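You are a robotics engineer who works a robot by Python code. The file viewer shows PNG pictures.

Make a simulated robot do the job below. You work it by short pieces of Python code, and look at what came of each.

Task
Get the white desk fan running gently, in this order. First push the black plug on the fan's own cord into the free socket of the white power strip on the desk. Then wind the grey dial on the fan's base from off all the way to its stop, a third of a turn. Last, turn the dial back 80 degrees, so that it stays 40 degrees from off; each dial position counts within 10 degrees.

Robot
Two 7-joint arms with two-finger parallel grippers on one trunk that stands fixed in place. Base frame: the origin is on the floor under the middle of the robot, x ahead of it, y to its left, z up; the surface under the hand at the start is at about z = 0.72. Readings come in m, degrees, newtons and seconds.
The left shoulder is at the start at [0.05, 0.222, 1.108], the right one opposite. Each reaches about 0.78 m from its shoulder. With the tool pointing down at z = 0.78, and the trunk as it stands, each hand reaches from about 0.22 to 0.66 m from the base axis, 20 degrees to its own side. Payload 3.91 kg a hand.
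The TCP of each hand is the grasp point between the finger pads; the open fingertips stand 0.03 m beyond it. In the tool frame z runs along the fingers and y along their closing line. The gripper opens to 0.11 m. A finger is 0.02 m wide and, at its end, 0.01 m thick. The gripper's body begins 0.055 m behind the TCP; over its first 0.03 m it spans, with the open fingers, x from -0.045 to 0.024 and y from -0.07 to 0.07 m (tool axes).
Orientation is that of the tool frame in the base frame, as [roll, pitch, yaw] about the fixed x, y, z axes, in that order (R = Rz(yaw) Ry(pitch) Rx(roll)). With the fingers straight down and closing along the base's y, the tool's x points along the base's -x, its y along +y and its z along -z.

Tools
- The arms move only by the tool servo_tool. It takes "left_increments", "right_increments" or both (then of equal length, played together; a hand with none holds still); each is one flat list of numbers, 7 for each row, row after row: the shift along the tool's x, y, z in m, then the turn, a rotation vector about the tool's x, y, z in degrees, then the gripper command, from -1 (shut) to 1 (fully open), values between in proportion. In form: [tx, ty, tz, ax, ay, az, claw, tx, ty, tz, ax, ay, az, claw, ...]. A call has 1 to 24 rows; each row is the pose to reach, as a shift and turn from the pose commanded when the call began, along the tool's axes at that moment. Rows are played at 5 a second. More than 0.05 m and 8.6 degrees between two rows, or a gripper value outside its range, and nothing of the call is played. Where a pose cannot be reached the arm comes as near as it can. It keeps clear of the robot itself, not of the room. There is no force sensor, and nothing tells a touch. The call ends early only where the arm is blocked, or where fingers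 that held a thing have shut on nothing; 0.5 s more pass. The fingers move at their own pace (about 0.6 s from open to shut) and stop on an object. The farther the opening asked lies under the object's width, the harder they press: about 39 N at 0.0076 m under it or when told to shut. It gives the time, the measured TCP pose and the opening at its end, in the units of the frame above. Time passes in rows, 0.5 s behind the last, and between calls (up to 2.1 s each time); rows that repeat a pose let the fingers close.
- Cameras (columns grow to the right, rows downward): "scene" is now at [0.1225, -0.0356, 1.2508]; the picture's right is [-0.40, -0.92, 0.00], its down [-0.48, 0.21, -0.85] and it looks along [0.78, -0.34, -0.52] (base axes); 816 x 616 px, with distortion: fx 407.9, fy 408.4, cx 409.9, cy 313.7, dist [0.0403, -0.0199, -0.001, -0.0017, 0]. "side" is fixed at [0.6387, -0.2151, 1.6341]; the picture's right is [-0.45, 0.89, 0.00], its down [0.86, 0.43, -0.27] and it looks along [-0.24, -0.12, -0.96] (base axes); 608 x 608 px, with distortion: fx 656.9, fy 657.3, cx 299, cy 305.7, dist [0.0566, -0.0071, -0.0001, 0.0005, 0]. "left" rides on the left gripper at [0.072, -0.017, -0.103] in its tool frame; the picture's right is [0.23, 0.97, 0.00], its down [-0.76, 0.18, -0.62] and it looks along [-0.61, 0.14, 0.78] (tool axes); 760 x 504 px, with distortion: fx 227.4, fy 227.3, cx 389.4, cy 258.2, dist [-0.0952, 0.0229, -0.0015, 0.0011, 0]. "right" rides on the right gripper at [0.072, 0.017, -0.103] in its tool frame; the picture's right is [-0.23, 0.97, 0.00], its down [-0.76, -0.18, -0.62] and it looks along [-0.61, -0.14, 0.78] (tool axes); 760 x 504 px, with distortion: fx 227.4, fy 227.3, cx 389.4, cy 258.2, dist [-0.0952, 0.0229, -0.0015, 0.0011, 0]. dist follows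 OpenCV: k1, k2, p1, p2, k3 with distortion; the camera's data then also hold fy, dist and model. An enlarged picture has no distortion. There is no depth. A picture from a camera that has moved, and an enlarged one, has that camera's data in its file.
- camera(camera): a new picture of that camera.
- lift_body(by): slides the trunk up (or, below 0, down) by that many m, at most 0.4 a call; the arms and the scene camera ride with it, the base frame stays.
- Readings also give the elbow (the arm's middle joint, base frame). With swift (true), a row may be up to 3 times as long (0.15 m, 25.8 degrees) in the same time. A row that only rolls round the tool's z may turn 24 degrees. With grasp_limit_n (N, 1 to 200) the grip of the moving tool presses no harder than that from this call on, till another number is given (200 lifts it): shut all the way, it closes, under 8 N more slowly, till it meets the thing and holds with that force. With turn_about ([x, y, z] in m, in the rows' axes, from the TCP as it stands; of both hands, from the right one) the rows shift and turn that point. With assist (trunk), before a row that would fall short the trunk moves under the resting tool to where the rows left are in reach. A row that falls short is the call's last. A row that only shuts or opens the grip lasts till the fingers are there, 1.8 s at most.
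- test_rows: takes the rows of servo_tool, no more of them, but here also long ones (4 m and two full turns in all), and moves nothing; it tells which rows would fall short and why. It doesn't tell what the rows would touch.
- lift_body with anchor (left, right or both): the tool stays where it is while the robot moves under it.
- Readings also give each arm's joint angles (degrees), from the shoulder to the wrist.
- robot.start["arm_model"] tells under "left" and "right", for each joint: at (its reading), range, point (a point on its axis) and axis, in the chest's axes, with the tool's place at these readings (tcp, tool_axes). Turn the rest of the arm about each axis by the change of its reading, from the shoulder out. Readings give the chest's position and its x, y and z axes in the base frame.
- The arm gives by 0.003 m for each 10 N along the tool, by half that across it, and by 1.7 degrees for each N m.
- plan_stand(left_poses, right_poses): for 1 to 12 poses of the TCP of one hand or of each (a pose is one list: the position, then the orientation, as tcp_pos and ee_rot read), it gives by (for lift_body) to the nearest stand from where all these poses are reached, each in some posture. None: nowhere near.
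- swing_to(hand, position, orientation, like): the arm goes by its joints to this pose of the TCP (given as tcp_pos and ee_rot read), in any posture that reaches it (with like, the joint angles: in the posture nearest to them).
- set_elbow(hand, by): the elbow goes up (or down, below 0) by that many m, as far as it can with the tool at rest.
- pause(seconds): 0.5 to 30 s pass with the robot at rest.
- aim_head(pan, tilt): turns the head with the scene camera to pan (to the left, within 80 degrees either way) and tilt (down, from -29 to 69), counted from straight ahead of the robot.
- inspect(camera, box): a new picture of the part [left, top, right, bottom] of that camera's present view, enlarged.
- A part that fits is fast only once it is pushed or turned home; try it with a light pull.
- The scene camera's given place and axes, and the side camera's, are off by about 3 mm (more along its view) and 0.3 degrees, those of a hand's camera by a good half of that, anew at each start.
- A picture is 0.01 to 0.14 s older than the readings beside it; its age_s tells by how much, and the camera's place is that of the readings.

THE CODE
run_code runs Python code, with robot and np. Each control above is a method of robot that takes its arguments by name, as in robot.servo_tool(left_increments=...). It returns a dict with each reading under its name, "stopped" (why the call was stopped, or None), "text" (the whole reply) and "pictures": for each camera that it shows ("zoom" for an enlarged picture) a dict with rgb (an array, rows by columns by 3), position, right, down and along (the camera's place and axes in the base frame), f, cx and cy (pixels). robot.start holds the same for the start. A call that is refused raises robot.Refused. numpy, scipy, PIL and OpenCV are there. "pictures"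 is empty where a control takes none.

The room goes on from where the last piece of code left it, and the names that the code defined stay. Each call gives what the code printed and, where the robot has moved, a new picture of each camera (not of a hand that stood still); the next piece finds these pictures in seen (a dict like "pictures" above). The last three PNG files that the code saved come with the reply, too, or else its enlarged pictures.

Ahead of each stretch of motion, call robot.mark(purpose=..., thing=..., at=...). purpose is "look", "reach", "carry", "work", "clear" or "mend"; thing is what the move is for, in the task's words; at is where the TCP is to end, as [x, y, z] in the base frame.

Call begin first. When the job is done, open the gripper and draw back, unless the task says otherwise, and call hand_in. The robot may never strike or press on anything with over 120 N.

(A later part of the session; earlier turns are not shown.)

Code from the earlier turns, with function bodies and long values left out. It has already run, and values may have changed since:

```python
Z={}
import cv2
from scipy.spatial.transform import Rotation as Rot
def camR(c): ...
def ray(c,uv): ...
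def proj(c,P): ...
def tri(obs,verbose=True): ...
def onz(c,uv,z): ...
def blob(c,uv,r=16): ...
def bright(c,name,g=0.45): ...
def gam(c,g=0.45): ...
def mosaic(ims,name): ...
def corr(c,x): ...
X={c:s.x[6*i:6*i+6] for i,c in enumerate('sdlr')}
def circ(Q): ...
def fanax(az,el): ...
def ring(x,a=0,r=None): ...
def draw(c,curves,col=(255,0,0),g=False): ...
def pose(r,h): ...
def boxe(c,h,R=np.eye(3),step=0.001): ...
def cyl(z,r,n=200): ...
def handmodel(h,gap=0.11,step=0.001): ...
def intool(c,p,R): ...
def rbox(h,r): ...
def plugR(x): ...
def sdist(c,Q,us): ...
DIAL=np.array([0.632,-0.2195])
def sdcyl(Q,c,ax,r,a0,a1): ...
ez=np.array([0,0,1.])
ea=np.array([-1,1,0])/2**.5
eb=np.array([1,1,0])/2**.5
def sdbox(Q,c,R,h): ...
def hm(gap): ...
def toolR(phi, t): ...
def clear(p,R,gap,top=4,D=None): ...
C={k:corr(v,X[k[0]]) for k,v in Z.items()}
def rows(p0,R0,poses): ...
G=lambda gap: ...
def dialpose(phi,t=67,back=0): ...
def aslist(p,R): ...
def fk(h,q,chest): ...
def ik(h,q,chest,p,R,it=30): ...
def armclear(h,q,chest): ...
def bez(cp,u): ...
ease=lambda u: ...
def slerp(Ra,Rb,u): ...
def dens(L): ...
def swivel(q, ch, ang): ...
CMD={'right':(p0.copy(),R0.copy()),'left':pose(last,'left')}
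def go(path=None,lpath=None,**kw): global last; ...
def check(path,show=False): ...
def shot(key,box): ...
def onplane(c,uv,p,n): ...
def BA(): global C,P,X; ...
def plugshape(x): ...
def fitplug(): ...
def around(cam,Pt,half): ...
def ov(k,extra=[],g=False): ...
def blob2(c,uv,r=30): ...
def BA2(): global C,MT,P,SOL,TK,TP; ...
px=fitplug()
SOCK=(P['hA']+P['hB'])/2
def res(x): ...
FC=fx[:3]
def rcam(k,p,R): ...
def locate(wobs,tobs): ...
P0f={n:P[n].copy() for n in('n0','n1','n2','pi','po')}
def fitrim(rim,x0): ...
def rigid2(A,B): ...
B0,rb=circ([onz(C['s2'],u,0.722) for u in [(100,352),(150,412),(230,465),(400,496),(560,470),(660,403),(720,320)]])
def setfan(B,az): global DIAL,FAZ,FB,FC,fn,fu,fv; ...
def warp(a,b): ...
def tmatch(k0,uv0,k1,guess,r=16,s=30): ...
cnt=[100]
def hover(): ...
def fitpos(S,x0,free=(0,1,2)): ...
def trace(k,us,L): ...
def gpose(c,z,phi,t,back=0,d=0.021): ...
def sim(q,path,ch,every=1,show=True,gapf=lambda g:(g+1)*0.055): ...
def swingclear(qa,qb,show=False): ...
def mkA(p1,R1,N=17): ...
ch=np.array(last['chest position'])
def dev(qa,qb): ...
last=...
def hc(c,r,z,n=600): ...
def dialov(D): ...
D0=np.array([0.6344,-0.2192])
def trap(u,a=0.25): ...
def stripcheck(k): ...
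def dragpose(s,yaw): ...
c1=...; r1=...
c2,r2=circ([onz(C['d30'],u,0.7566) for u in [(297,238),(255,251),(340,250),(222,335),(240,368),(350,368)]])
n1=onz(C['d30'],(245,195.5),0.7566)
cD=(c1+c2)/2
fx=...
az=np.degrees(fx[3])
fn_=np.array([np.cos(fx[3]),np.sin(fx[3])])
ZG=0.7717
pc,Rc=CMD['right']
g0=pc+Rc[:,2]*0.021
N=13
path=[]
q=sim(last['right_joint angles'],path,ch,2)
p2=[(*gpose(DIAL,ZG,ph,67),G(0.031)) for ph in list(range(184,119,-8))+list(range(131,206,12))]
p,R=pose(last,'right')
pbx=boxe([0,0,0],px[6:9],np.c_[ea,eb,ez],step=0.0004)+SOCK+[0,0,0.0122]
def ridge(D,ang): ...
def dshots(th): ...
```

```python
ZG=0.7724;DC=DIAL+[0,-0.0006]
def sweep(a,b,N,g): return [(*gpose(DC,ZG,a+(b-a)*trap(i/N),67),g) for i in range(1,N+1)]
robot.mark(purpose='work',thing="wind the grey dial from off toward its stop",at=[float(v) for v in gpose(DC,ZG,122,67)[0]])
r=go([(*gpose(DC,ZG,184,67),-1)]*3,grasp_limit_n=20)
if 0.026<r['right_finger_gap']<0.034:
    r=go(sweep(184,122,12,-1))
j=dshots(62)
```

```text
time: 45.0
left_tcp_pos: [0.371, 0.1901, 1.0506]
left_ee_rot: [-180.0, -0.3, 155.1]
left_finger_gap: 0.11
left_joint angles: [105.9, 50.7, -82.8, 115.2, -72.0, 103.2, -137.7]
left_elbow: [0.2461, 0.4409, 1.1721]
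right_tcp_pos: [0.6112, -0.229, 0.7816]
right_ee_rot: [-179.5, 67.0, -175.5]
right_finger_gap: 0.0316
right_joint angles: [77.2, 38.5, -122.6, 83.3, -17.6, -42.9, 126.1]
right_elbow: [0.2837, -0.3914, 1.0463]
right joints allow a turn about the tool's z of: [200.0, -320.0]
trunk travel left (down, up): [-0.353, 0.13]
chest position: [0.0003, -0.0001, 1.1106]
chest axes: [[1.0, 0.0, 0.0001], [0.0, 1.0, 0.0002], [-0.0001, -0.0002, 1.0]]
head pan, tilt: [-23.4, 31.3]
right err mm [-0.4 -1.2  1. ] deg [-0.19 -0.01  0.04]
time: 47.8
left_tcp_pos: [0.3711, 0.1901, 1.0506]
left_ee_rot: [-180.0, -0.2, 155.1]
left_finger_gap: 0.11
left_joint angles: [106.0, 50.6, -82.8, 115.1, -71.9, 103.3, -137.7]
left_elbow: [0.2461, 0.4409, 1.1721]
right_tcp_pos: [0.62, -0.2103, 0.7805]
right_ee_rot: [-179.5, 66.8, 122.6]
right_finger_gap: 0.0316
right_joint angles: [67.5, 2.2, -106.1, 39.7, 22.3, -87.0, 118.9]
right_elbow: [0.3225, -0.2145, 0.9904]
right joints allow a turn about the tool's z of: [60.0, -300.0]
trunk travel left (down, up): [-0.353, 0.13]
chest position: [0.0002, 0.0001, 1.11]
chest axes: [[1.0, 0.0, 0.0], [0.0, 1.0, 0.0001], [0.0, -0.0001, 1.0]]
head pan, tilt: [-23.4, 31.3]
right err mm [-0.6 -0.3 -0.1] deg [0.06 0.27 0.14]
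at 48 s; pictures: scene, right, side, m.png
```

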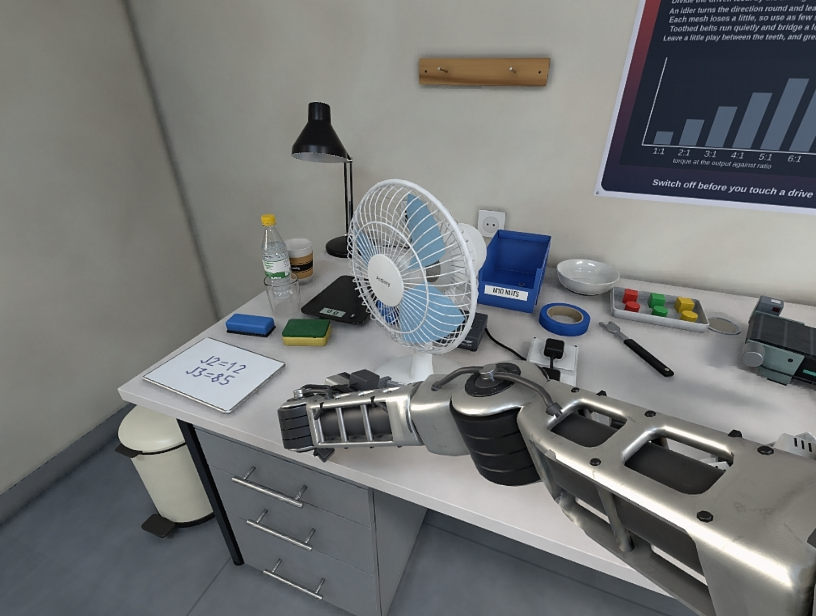

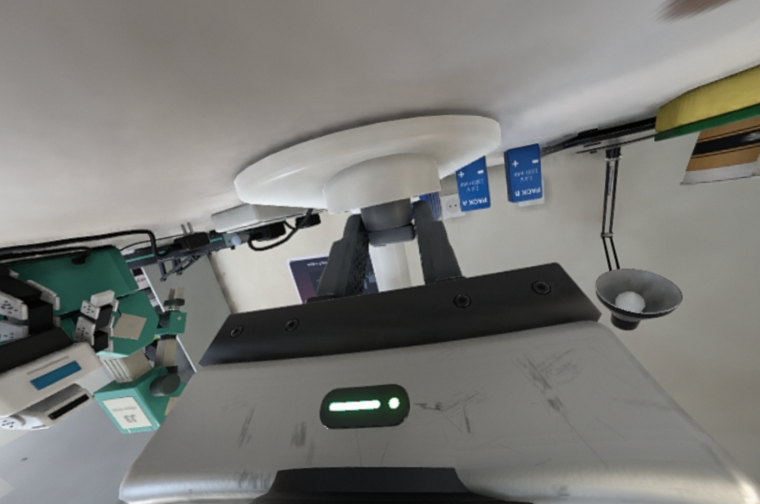

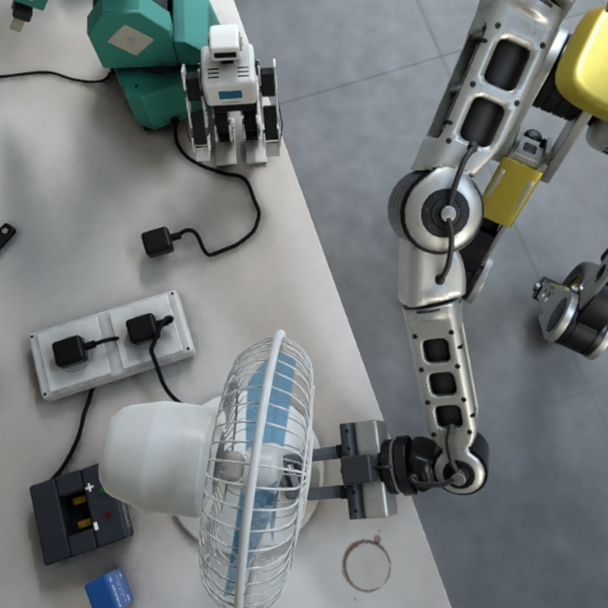

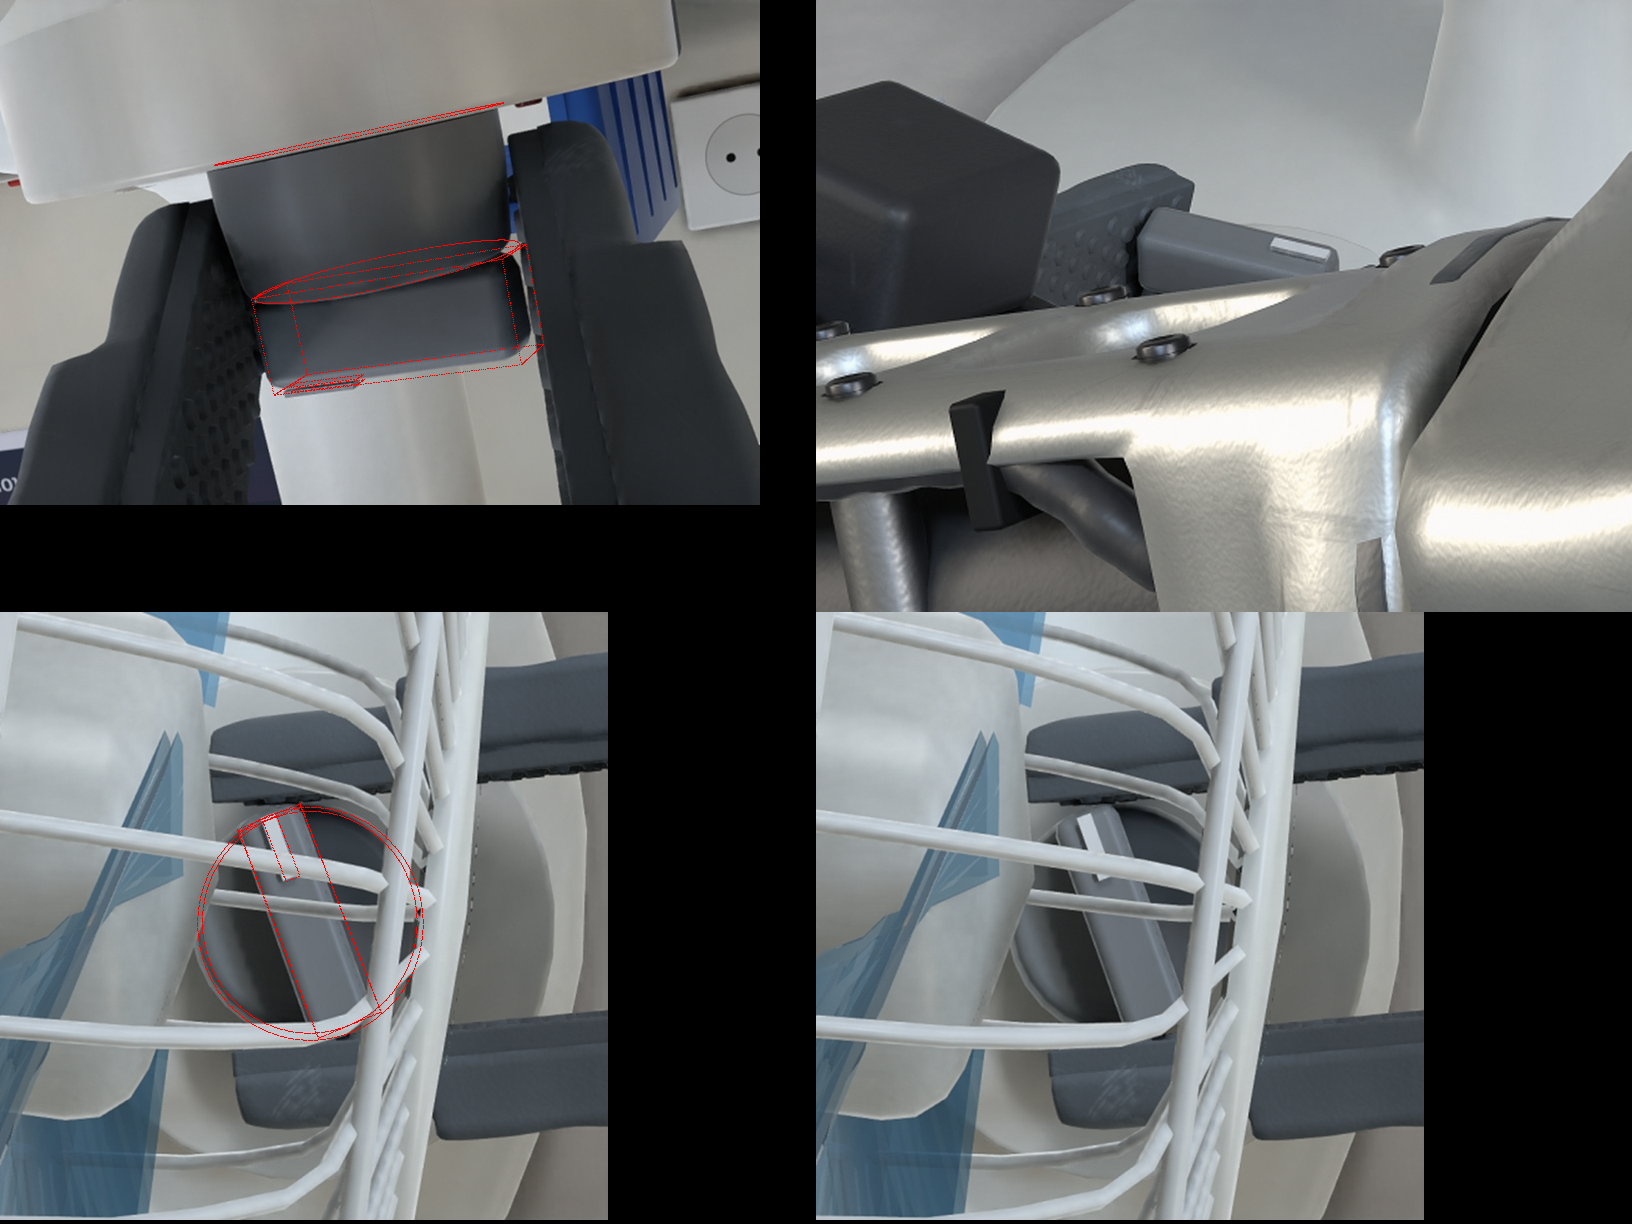

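```python
robot.mark(purpose='reach',thing="the grey dial, for the second winding stroke",at=[float(v) for v in gpose(DC,ZG,182,67)[0]])
r=go([(*gpose(DC,ZG,122,67),G(0.046))]+sweep(122,182,10,G(0.046)))
j=dshots(62)
```

```text
time: 51.3
left_tcp_pos: [0.3711, 0.1903, 1.0505]
left_ee_rot: [-179.9, -0.2, 155.1]
left_finger_gap: 0.11
left_joint angles: [106.0, 50.7, -82.8, 115.1, -71.9, 103.3, -137.7]
left_elbow: [0.2461, 0.4409, 1.1721]
right_tcp_pos: [0.6107, -0.2258, 0.781]
right_ee_rot: [-179.5, 66.9, -177.7]
right_finger_gap: 0.0464
right_joint angles: [78.0, 37.2, -123.9, 83.7, -14.8, -45.7, 126.1]
right_elbow: [0.2875, -0.3895, 1.0486]
right joints allow a turn about the tool's z of: [190.0, -310.0]
trunk travel left (down, up): [-0.353, 0.13]
chest position: [0.0002, 0.0003, 1.1102]
chest axes: [[1.0, 0.0, 0.0], [0.0, 1.0, -0.0001], [0.0, 0.0001, 1.0]]
head pan, tilt: [-23.4, 31.3]
right err mm [-0.9  1.3  0.4] deg [-0.2   0.09 -0.16]
at 52 s; pictures: scene, right, side, m.png
```

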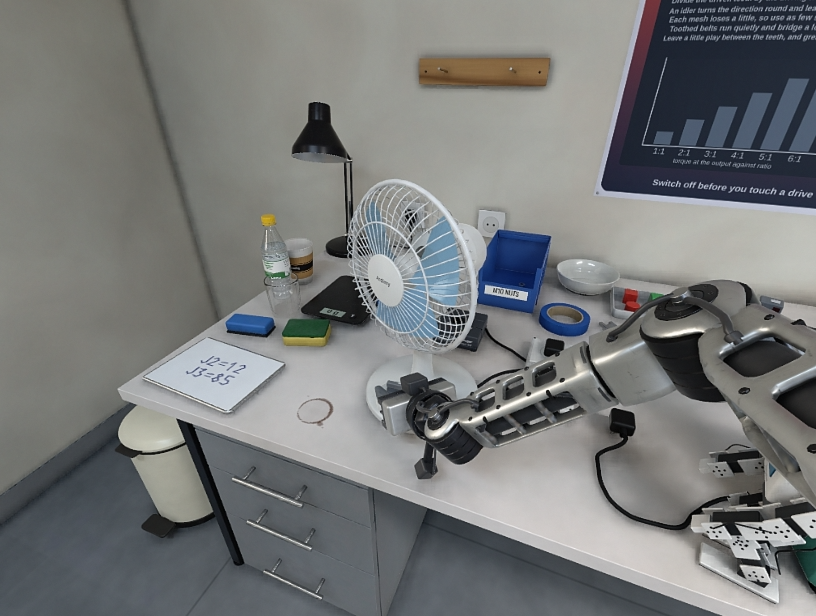

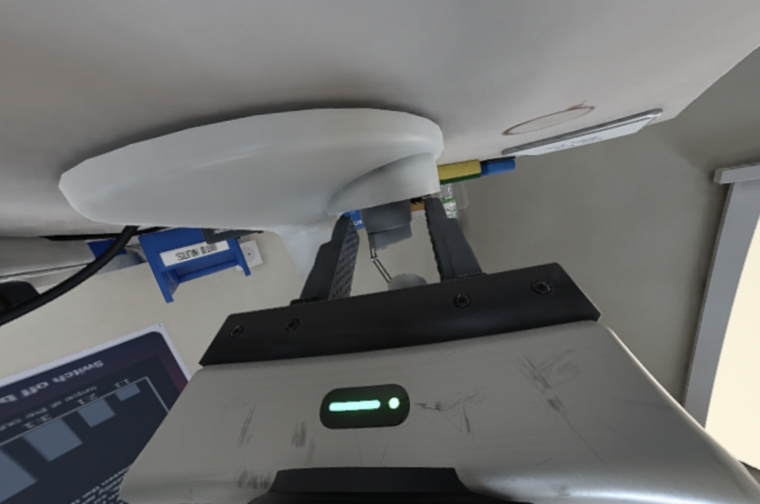

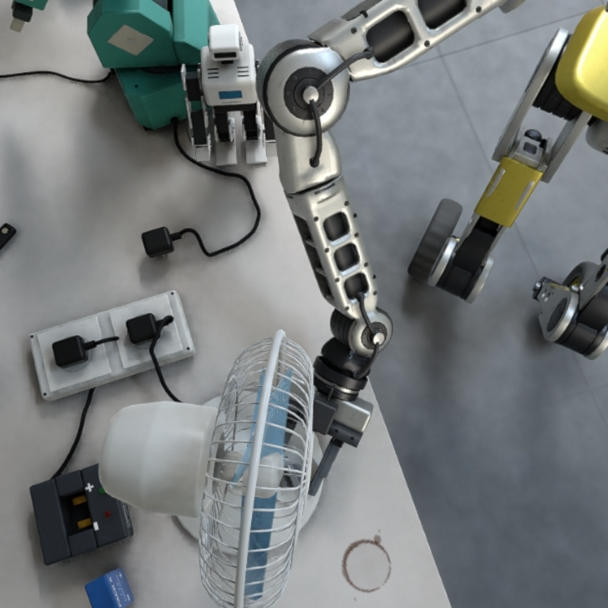

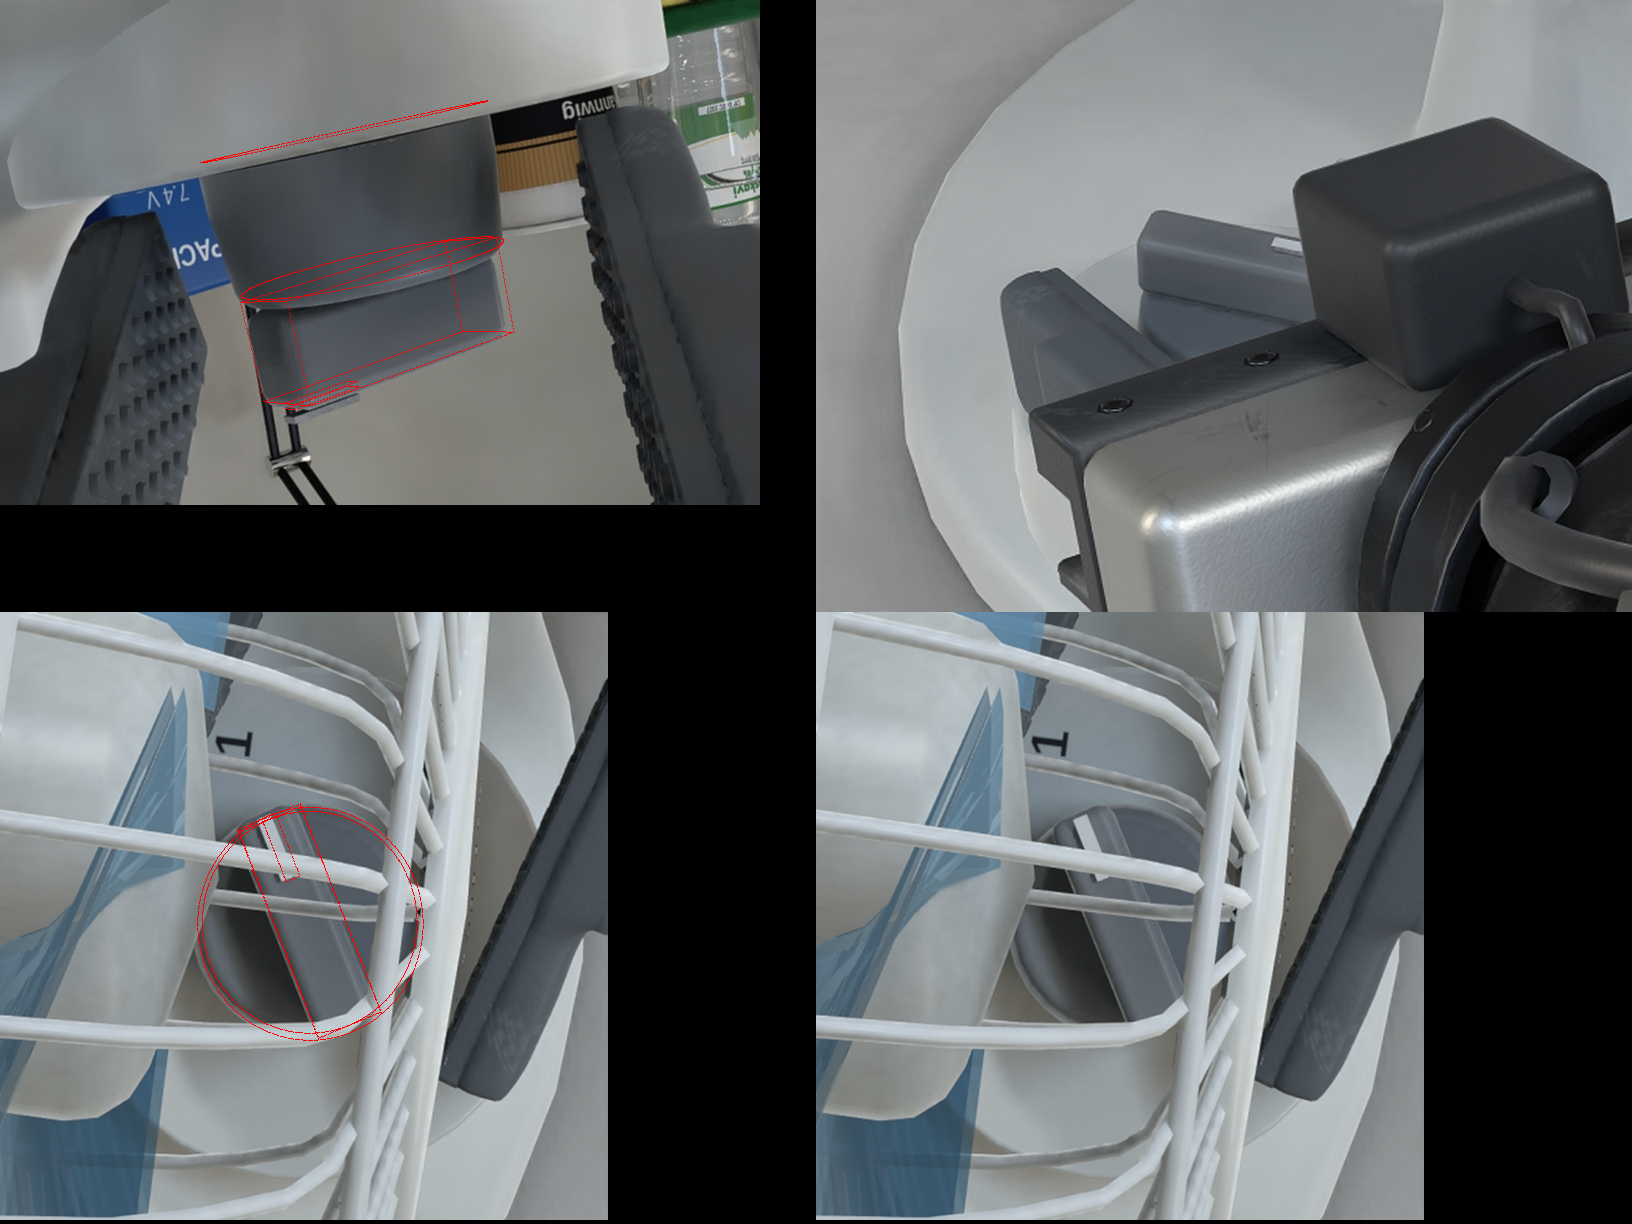

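```python
def dialang(k,th0):
    # direction of the ridge's edges in a top view rectified to the ridge's top
    c=C[k];g=c['rgb'].astype(np.float32);b=g[...,2]-g[...,0];gr=g.mean(2)
    best=[]
    for th in np.arange(th0-10,th0+10.01,0.25):
        a=np.radians(FAZ-180-th);d=np.array([np.cos(a),np.sin(a),0]);n=np.array([-d[1],d[0],0])
        s,t=np.meshgrid(np.linspace(-0.012,0.012,120),np.linspace(-0.0075,0.0075,110))
        uv=proj(c,np.r_[DIAL,0.778]+s.reshape(-1,1)*d+t.reshape(-1,1)*n).astype(np.float32).reshape(110,120,2)
        I=cv2.remap(gr,uv[...,0],uv[...,1],cv2.INTER_LINEAR);M=cv2.remap(cv2.dilate((gr>135).astype(np.float32),np.ones((11,11))),uv[...,0],uv[...,1],cv2.INTER_LINEAR)<0.01
        dI=np.diff(I,axis=0)*(M[1:]&M[:-1]);best.append(((dI.sum(1)**2).sum(),th))
    return max(best)[1]
print([dialang('d'+str(int(j)-k),t) for k,t in((2,0),(1,62),(0,62))])
robot.mark(purpose='work',thing="wind the grey dial to its stop",at=[float(v) for v in gpose(DC,ZG,120.5,67)[0]])
r=go([(*gpose(DC,ZG,182,67),-1)]*2,grasp_limit_n=20)
if 0.026<r['right_finger_gap']<0.034:
    r=go(sweep(182,120.5,13,-1))
j=dshots(120);print(dialang('d'+j,120))
```

```text
[np.float64(1.5), np.float64(63.5), np.float64(61.5)]
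time: 53.4
left_tcp_pos: [0.3711, 0.1902, 1.0505]
left_ee_rot: [-180.0, -0.3, 155.1]
left_finger_gap: 0.11
left_joint angles: [106.0, 50.7, -82.8, 115.1, -71.9, 103.3, -137.7]
left_elbow: [0.2461, 0.4409, 1.1721]
right_tcp_pos: [0.6121, -0.2283, 0.7806]
right_ee_rot: [-179.4, 66.9, -177.6]
right_finger_gap: 0.0309
right_joint angles: [77.9, 37.4, -123.8, 83.6, -15.1, -45.4, 126.1]
right_elbow: [0.288, -0.3911, 1.0453]
right joints allow a turn about the tool's z of: [190.0, -310.0]
trunk travel left (down, up): [-0.353, 0.13]
chest position: [0.0002, 0.0002, 1.1102]
chest axes: [[1.0, 0.0, 0.0], [0.0, 1.0, 0.0], [0.0, 0.0, 1.0]]
head pan, tilt: [-23.4, 31.3]
right err mm [ 0.5 -1.2 -0. ] deg [-0.24  0.09 -0.15]
time: 56.3
left_tcp_pos: [0.3709, 0.1901, 1.0506]
left_ee_rot: [-179.9, -0.2, 155.0]
left_finger_gap: 0.11
left_joint angles: [106.0, 50.6, -82.8, 115.1, -71.9, 103.3, -137.7]
left_elbow: [0.2461, 0.4409, 1.1721]
right_tcp_pos: [0.6195, -0.2099, 0.7806]
right_ee_rot: [-179.5, 67.1, 121.5]
right_finger_gap: 0.0306
right_joint angles: [67.2, 0.8, -106.2, 36.8, 22.8, -86.7, 118.7]
right_elbow: [0.3208, -0.2095, 0.988]
right joints allow a turn about the tool's z of: [60.0, -300.0]
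trunk travel left (down, up): [-0.353, 0.13]
chest position: [0.0, 0.0001, 1.1101]
chest axes: [[1.0, 0.0, 0.0002], [0.0, 1.0, 0.0001], [-0.0002, -0.0001, 1.0]]
head pan, tilt: [-23.4, 31.3]
right err mm [-1.6 -0.1 -0. ] deg [-0.19  0.12  0.54]
121.5
at 57 s; pictures: scene, right, side, m.png
```

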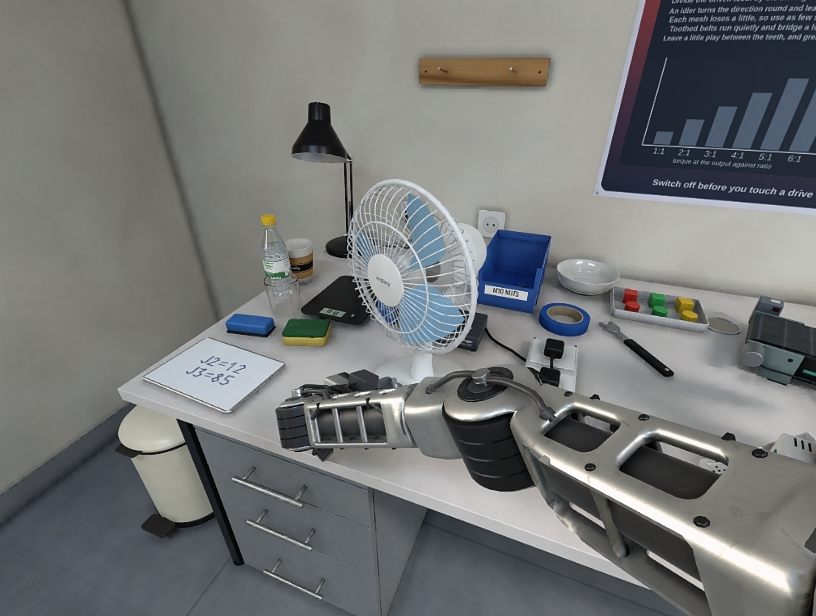

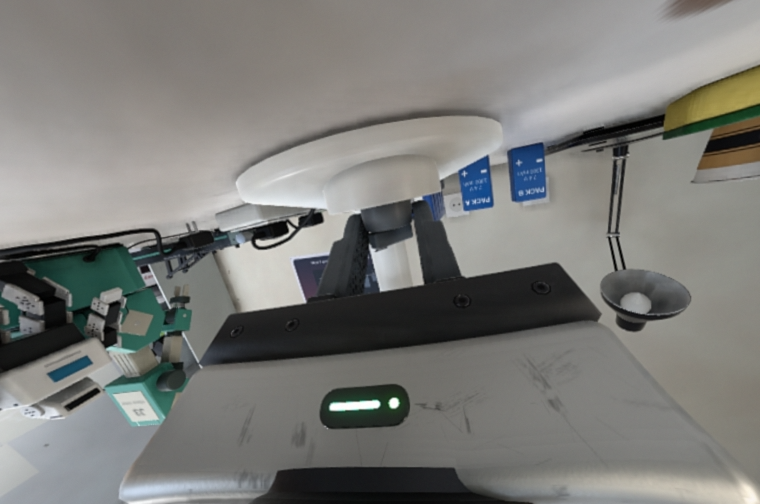

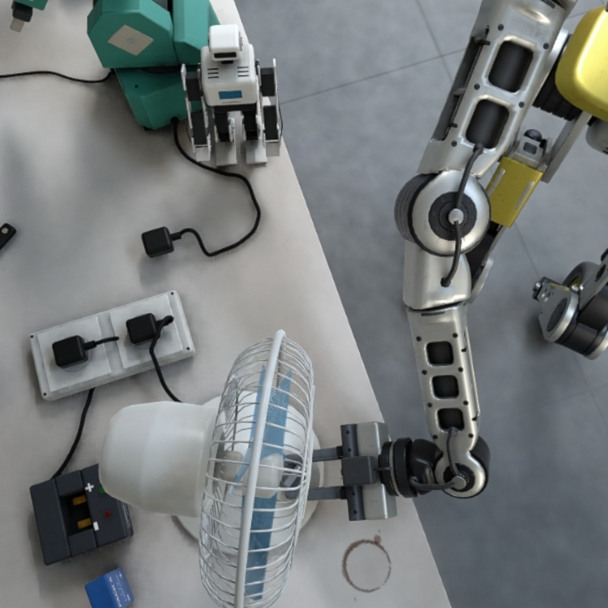

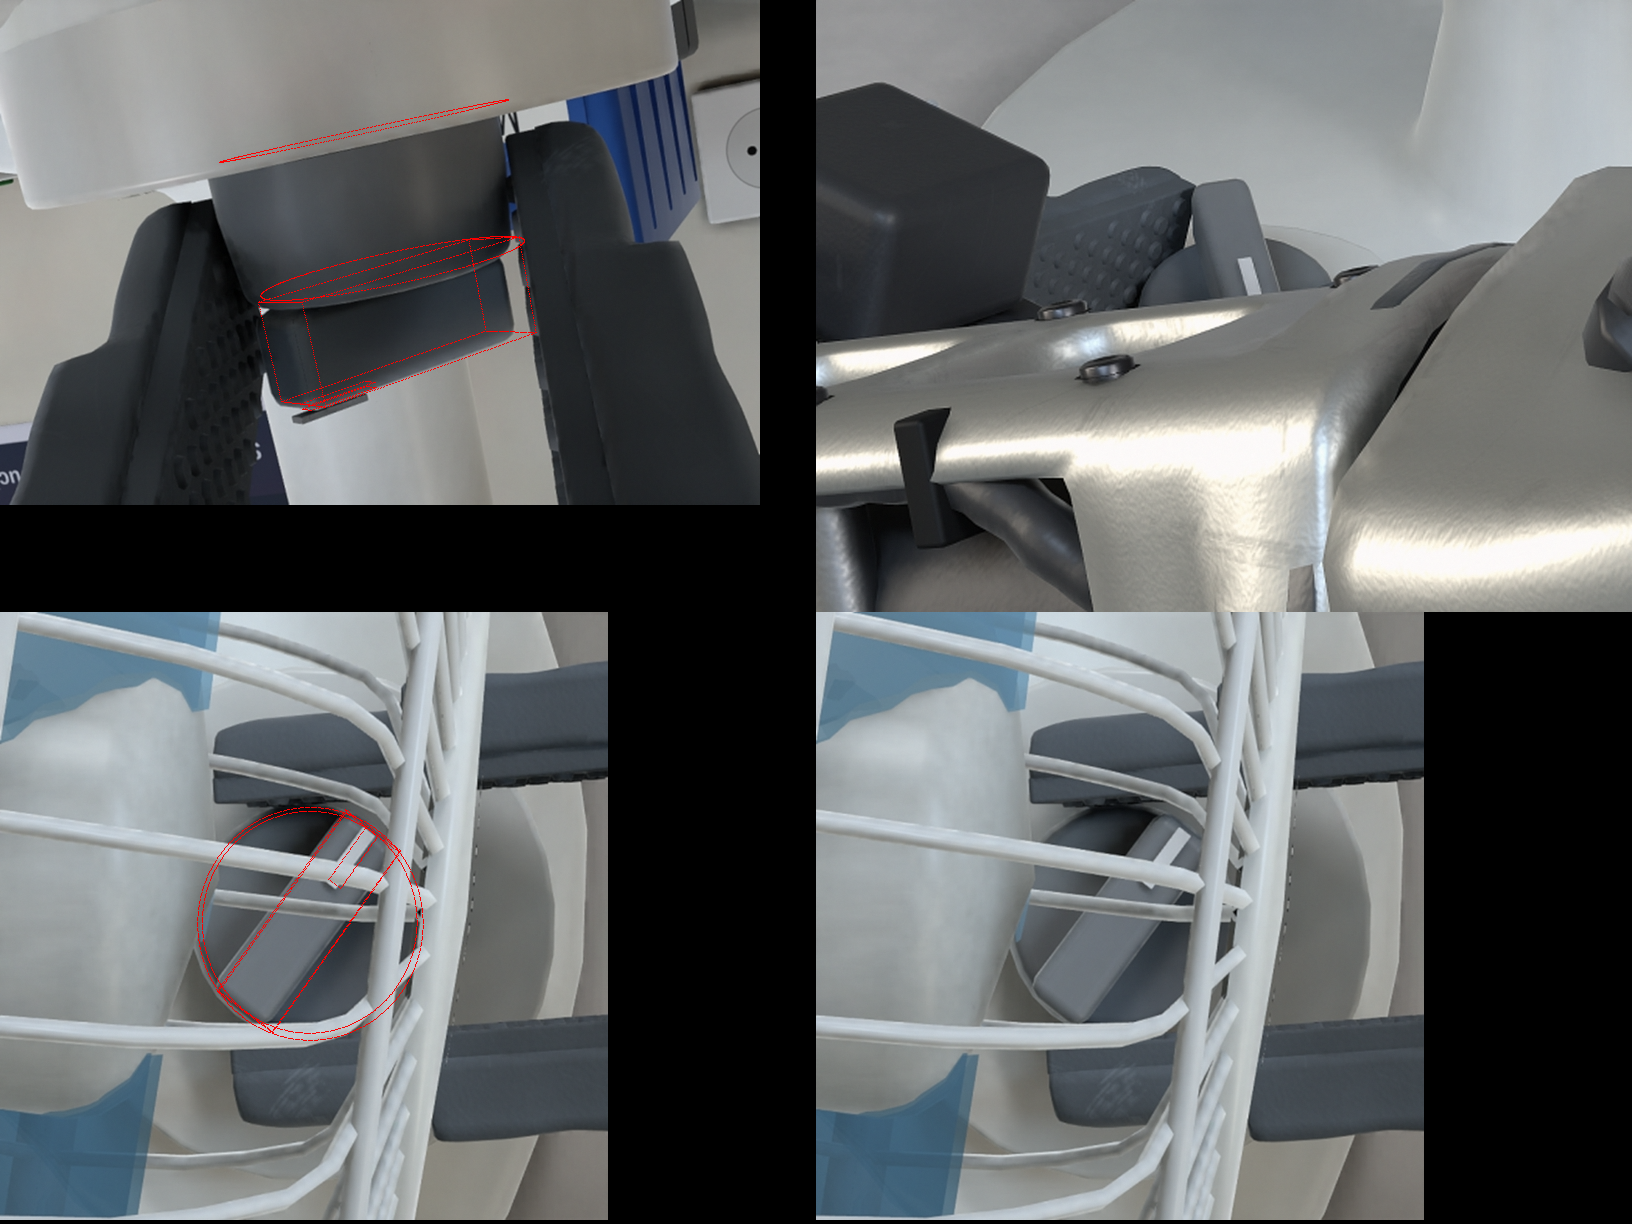

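```python
path=sweep(120.5,201.5,16,-1)
w=check([(p,R,G(0.031)) for p,R,g in path])
if min(d for d,n in w if 'toy' in n)>25:
    robot.mark(purpose='work',thing="turn the grey dial back 80 degrees",at=[float(v) for v in path[-1][0]])
    r=go(path)
    j=dshots(40);print('dial from off',dialang('d'+j,41)-1.5)
```

```text
[(3.1, 'fing-boss'), (12.8, 'cam-desk'), (14.6, 'block-cage'), (19.7, 'fing-base'), (24.7, 'fing-neck'), (39, 'upper-toyhead'), (39.7, 'fing-desk')]
time: 60.6
left_tcp_pos: [0.3713, 0.1901, 1.0505]
left_ee_rot: [-179.9, -0.3, 155.1]
left_finger_gap: 0.11
left_joint angles: [105.9, 50.7, -82.8, 115.1, -72.0, 103.2, -137.7]
left_elbow: [0.2461, 0.4409, 1.1721]
right_tcp_pos: [0.6122, -0.2324, 0.7805]
right_ee_rot: [179.8, 66.7, -158.5]
right_finger_gap: 0.0306
right_joint angles: [73.3, 44.8, -115.8, 78.0, -49.0, -20.9, 142.1]
right_elbow: [0.2614, -0.4199, 1.0388]
right joints allow a turn about the tool's z of: [250.0, -330.0]
trunk travel left (down, up): [-0.353, 0.13]
chest position: [0.0004, 0.0001, 1.1105]
chest axes: [[1.0, 0.0, -0.0002], [0.0, 1.0, 0.0002], [0.0002, -0.0002, 1.0]]
head pan, tilt: [-23.4, 31.3]
right err mm [-0.7  1.1 -0.1] deg [-0.04  0.31  0.18]
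dial from off 39.25
at 61 s; pictures: scene, right, side, m.png
```

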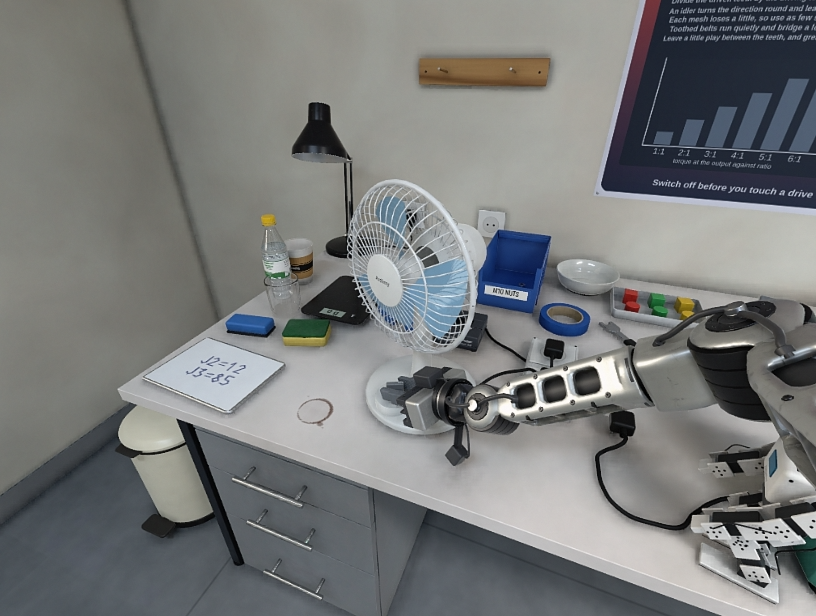

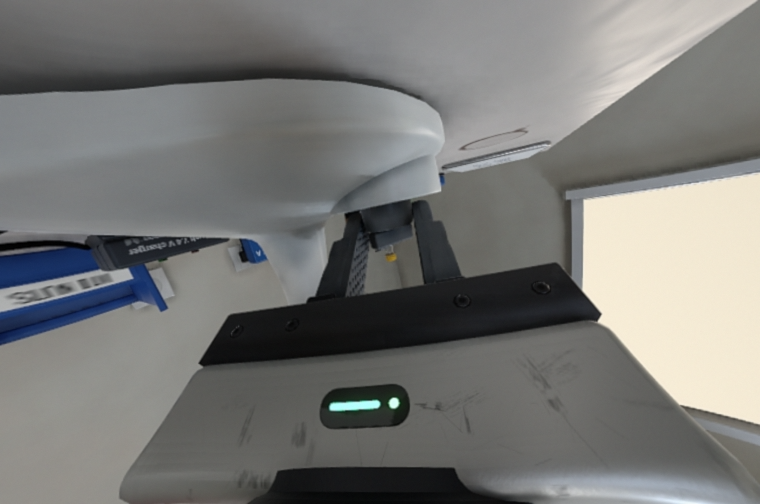

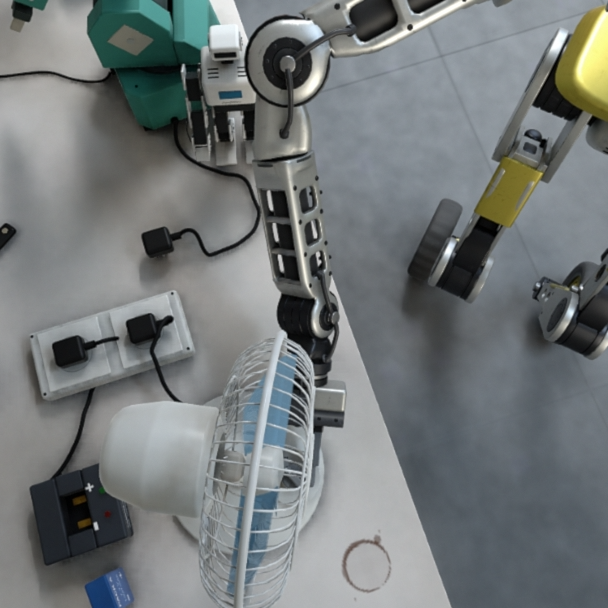

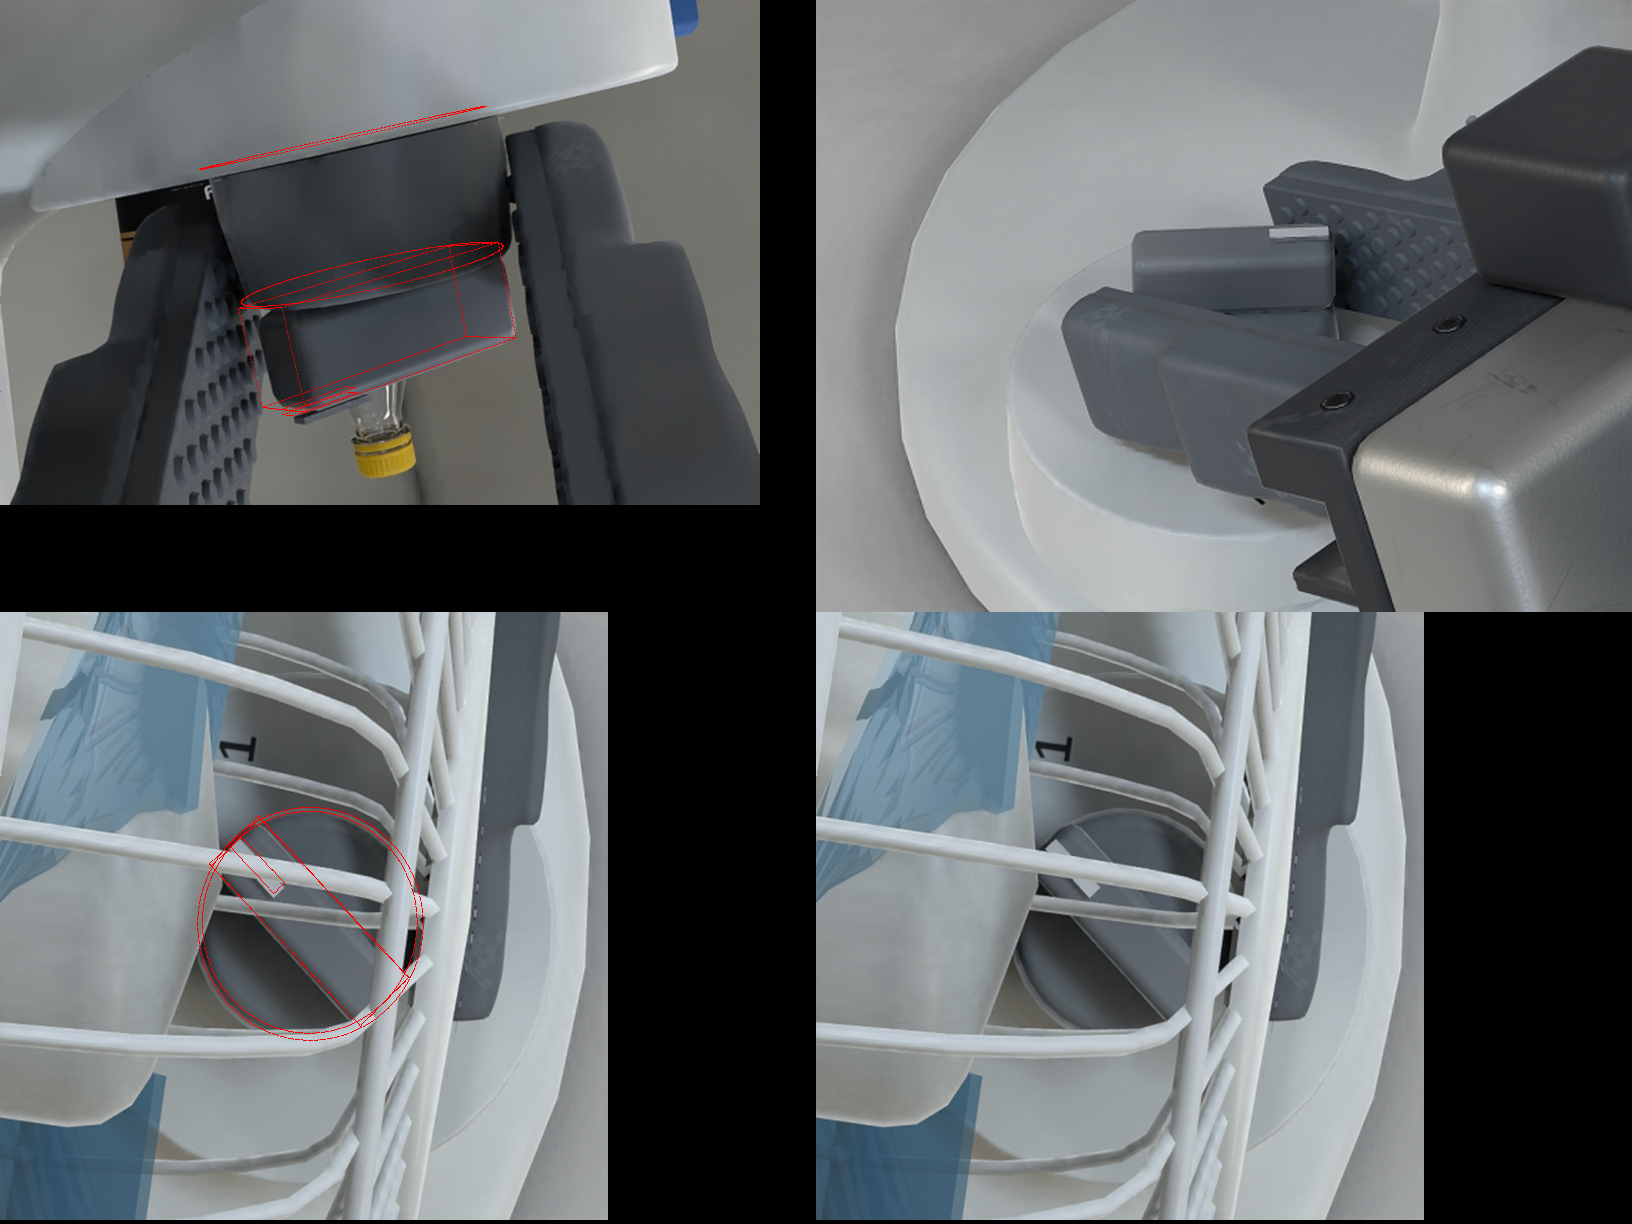

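```python
pc,Rc=CMD['right']
pend=np.array([0.50,-0.17,0.86]);Rend=toolR(180,58);N=13;pathR=[]
for i in range(1,N+1):
    u=ease(i/N);pathR.append((bez([pc,pc-Rc[:,2]*0.055,[0.535,-0.215,0.825],pend],u),slerp(Rc,Rend,u),G(0.052+0.058*ease((u-0.4)/0.6))))
q=sim(last['right_joint angles'],pathR,np.array(last['chest position']),1)
print([round(1000*sdcyl(hm((g+1)*0.055)['fing']@R.T+p,np.r_[DIAL,0],ez,0.016,0.75,0.784).min(),1) for p,R,g in pathR])
print(robot.test_rows(right_increments=rows(pc,Rc,pathR))['text'])
```

```text
[ 0.611 -0.234  0.782] [  74.   45. -116.   79.  -48.  -22.  141.] 0.0 [(3.9, 'fing-boss'), (14.1, 'cam-desk')] [(40, 'upper-toyhead')] [ 0.262 -0.42   1.039] 24
[ 0.605 -0.236  0.784] [  75.   46. -118.   81.  -44.  -23.  139.] 0.0 [(6.5, 'fing-boss'), (15.0, 'block-cage')] [(42, 'upper-toyhead')] [ 0.26  -0.424  1.045] 25
[ 0.596 -0.238  0.789] [  78.   47. -121.   85.  -38.  -26.  135.] 0.0 [(10.7, 'fing-boss'), (14.6, 'block-cage')] [(46, 'upper-toyhead')] [ 0.259 -0.428  1.055] 27
[ 0.584 -0.238  0.795] [  81.   48. -124.   90.  -32.  -29.  130.] 0.0 [(14.2, 'block-cage'), (16.4, 'fing-boss')] [(52, 'upper-toyhead')] [ 0.257 -0.432  1.065] 28
[ 0.572 -0.236  0.802] [  84.   49. -127.   95.  -25.  -34.  126.] 0.0 [(14.2, 'block-cage'), (24.5, 'fing-boss')] [(60, 'fore-toyhead')] [ 0.256 -0.435  1.076] 29
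[ 0.558 -0.23   0.811] [  87.   49. -129.  100.  -18.  -39.  122.] 0.0 [(14.7, 'block-cage'), (32.6, 'rail-cage')] [(69, 'fore-toyhead')] [ 0.257 -0.436  1.086] 29
[ 0.545 -0.221  0.82 ] [  89.   48. -131.  105.  -12.  -44.  119.] 0.0 [(17.9, 'block-cage'), (32.9, 'rail-cage')] [(78, 'fore-toyhead')] [ 0.26  -0.434  1.095] 28
[ 0.533 -0.209  0.83 ] [  91.   47. -131.  110.   -6.  -50.  117.] 0.0 [(29.8, 'block-cage'), (34.4, 'rail-cage')] [(87, 'fore-toyhead')] [ 0.264 -0.43   1.102] 27
[ 0.522 -0.198  0.839] [  93.   46. -131.  113.   -1.  -56.  116.] 0.0 [(32.4, 'fing-cage'), (37.2, 'rail-cage')] [(96, 'upper-toyhead')] [ 0.27  -0.424  1.108] 26
[ 0.513 -0.187  0.847] [  94.   44. -130.  116.    3.  -61.  115.] 0.0 [(31.8, 'fing-cage'), (42.1, 'rail-cage')] [(104, 'upper-toyhead')] [ 0.276 -0.418  1.112] 25
[ 0.506 -0.178  0.854] [  94.   43. -129.  118.    6.  -64.  115.] 0.0 [(31.0, 'fing-cage'), (49.1, 'rail-cage')] [(111, 'upper-toyhead')] [ 0.281 -0.412  1.115] 24
[ 0.502 -0.172  0.858] [  95.   42. -128.  119.    8.  -67.  115.] 0.0 [(31.0, 'fing-cage'), (54.5, 'rail-cage')] [(115, 'upper-toyhead')] [ 0.284 -0.408  1.117] 24
[ 0.5  -0.17  0.86] [  95.   41. -128.  120.    9.  -67.  115.] 0.0 [(31.3, 'fing-cage'), (56.5, 'rail-cage')] [(117, 'upper-toyhead')] [ 0.285 -0.406  1.118] 23
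[(3.9, 'fing-boss'), (14.1, 'cam-desk'), (14.2, 'block-cage'), (16.3, 'fing-neck'), (20.5, 'fing-base'), (31.0, 'fing-cage'), (32.6, 'rail-cage')]
[np.float64(9.4), np.float64(9.3), np.float64(10.6), np.float64(14.9), np.float64(23.0), np.float64(33.8), np.float64(47.4), np.float64(61.7), np.float64(75.7), np.float64(88.4), np.float64(98.6), np.float64(105.3), np.float64(107.7)]
every row is in reach
at 63 s; pictures: scene, side
```

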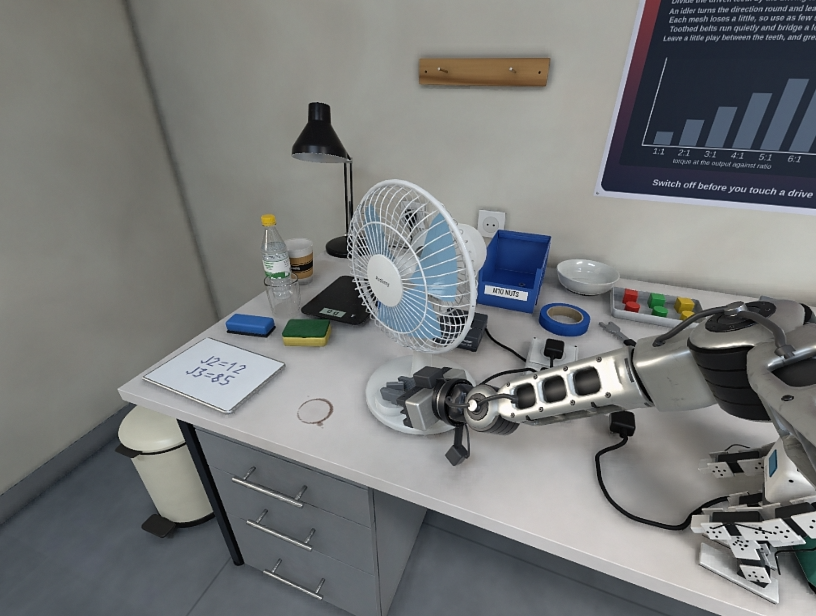

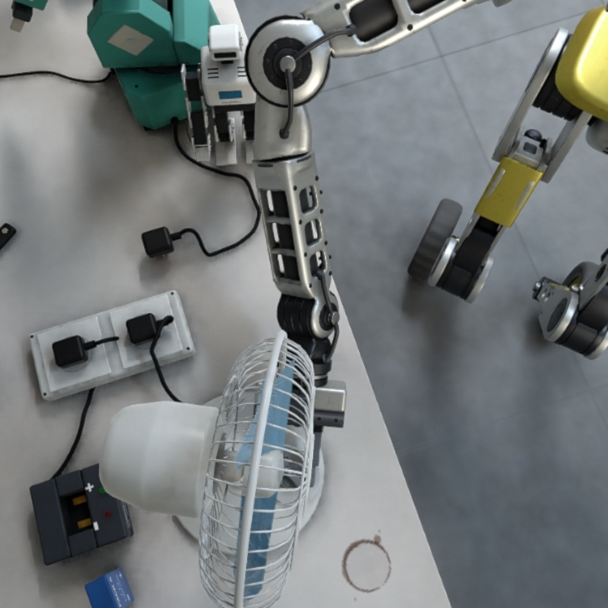

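```python
pend=np.array([0.45,-0.165,0.85]);Rend=toolR(180,56);N=14;pathR=[]
for i in range(1,N+1):
    u=ease(i/N);pathR.append((bez([pc,pc-Rc[:,2]*0.06,[0.52,-0.21,0.822],pend],u),slerp(Rc,Rend,u),G(0.052+0.058*ease((u-0.4)/0.6))))
w=check(pathR);t=robot.test_rows(right_increments=rows(pc,Rc,pathR))['text'];print(t)
robot.mark(purpose='clear',thing="the grey dial on the fan's base",at=[float(v) for v in pend])
r=go([(pc,Rc,G(0.052))])
j=dshots(40);a=dialang('d'+j,41)-1.3;print('released',a)
if abs(a-40)<5 and t.startswith('every') and min(d for d,n in w if 'toy' in n)>25 and min(d for d,n in w if 'cage' in n)>10:
    r=go(pathR)
    j=dshots(40);print('dial from off',dialang('d'+j,41)-1.3)
```

```text
[(3.9, 'fing-boss'), (14.1, 'cam-desk'), (14.8, 'block-cage'), (16.2, 'fing-neck'), (20.5, 'fing-base'), (35.7, 'rail-cage'), (40, 'upper-toyhead')]
every row is in reach
time: 66.1
left_tcp_pos: [0.3711, 0.1902, 1.0505]
left_ee_rot: [-179.9, -0.3, 155.1]
left_finger_gap: 0.11
left_joint angles: [105.9, 50.7, -82.8, 115.1, -72.0, 103.2, -137.7]
left_elbow: [0.2461, 0.4409, 1.1721]
right_tcp_pos: [0.6122, -0.2324, 0.7805]
right_ee_rot: [179.8, 66.7, -158.6]
right_finger_gap: 0.0518
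right_joint angles: [73.3, 44.8, -115.8, 78.0, -48.9, -21.0, 142.1]
right_elbow: [0.2614, -0.4199, 1.0388]
right joints allow a turn about the tool's z of: [250.0, -330.0]
trunk travel left (down, up): [-0.353, 0.13]
chest position: [0.0002, 0.0002, 1.1105]
chest axes: [[1.0, 0.0, 0.0], [0.0, 1.0, 0.0], [0.0, 0.0, 1.0]]
head pan, tilt: [-23.4, 31.3]
right err mm [-0.7  1.1 -0.1] deg [-0.04  0.31  0.08]
released 39.45
time: 69.6
left_tcp_pos: [0.3712, 0.1903, 1.0505]
left_ee_rot: [-179.9, -0.2, 155.1]
left_finger_gap: 0.11
left_joint angles: [105.9, 50.7, -82.8, 115.2, -72.0, 103.2, -137.7]
left_elbow: [0.2461, 0.4409, 1.1721]
right_tcp_pos: [0.4493, -0.1646, 0.8506]
right_ee_rot: [179.8, 56.0, 179.9]
right_finger_gap: 0.1086
right_joint angles: [84.1, 46.3, -119.7, 127.9, 5.4, -75.7, 108.9]
right_elbow: [0.2689, -0.4263, 1.0765]
right joints allow a turn about the tool's z of: [160.0, -300.0]
trunk travel left (down, up): [-0.353, 0.13]
chest position: [0.0, 0.0011, 1.1105]
chest axes: [[1.0, 0.0, -0.0001], [0.0, 1.0, -0.0001], [0.0001, 0.0001, 1.0]]
head pan, tilt: [-23.4, 31.3]
right err mm [-0.7  0.4  0.6] deg [ 0.11 -0.    0.07]
dial from off 39.45
at 70 s; pictures: scene, right, side, m.png
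```

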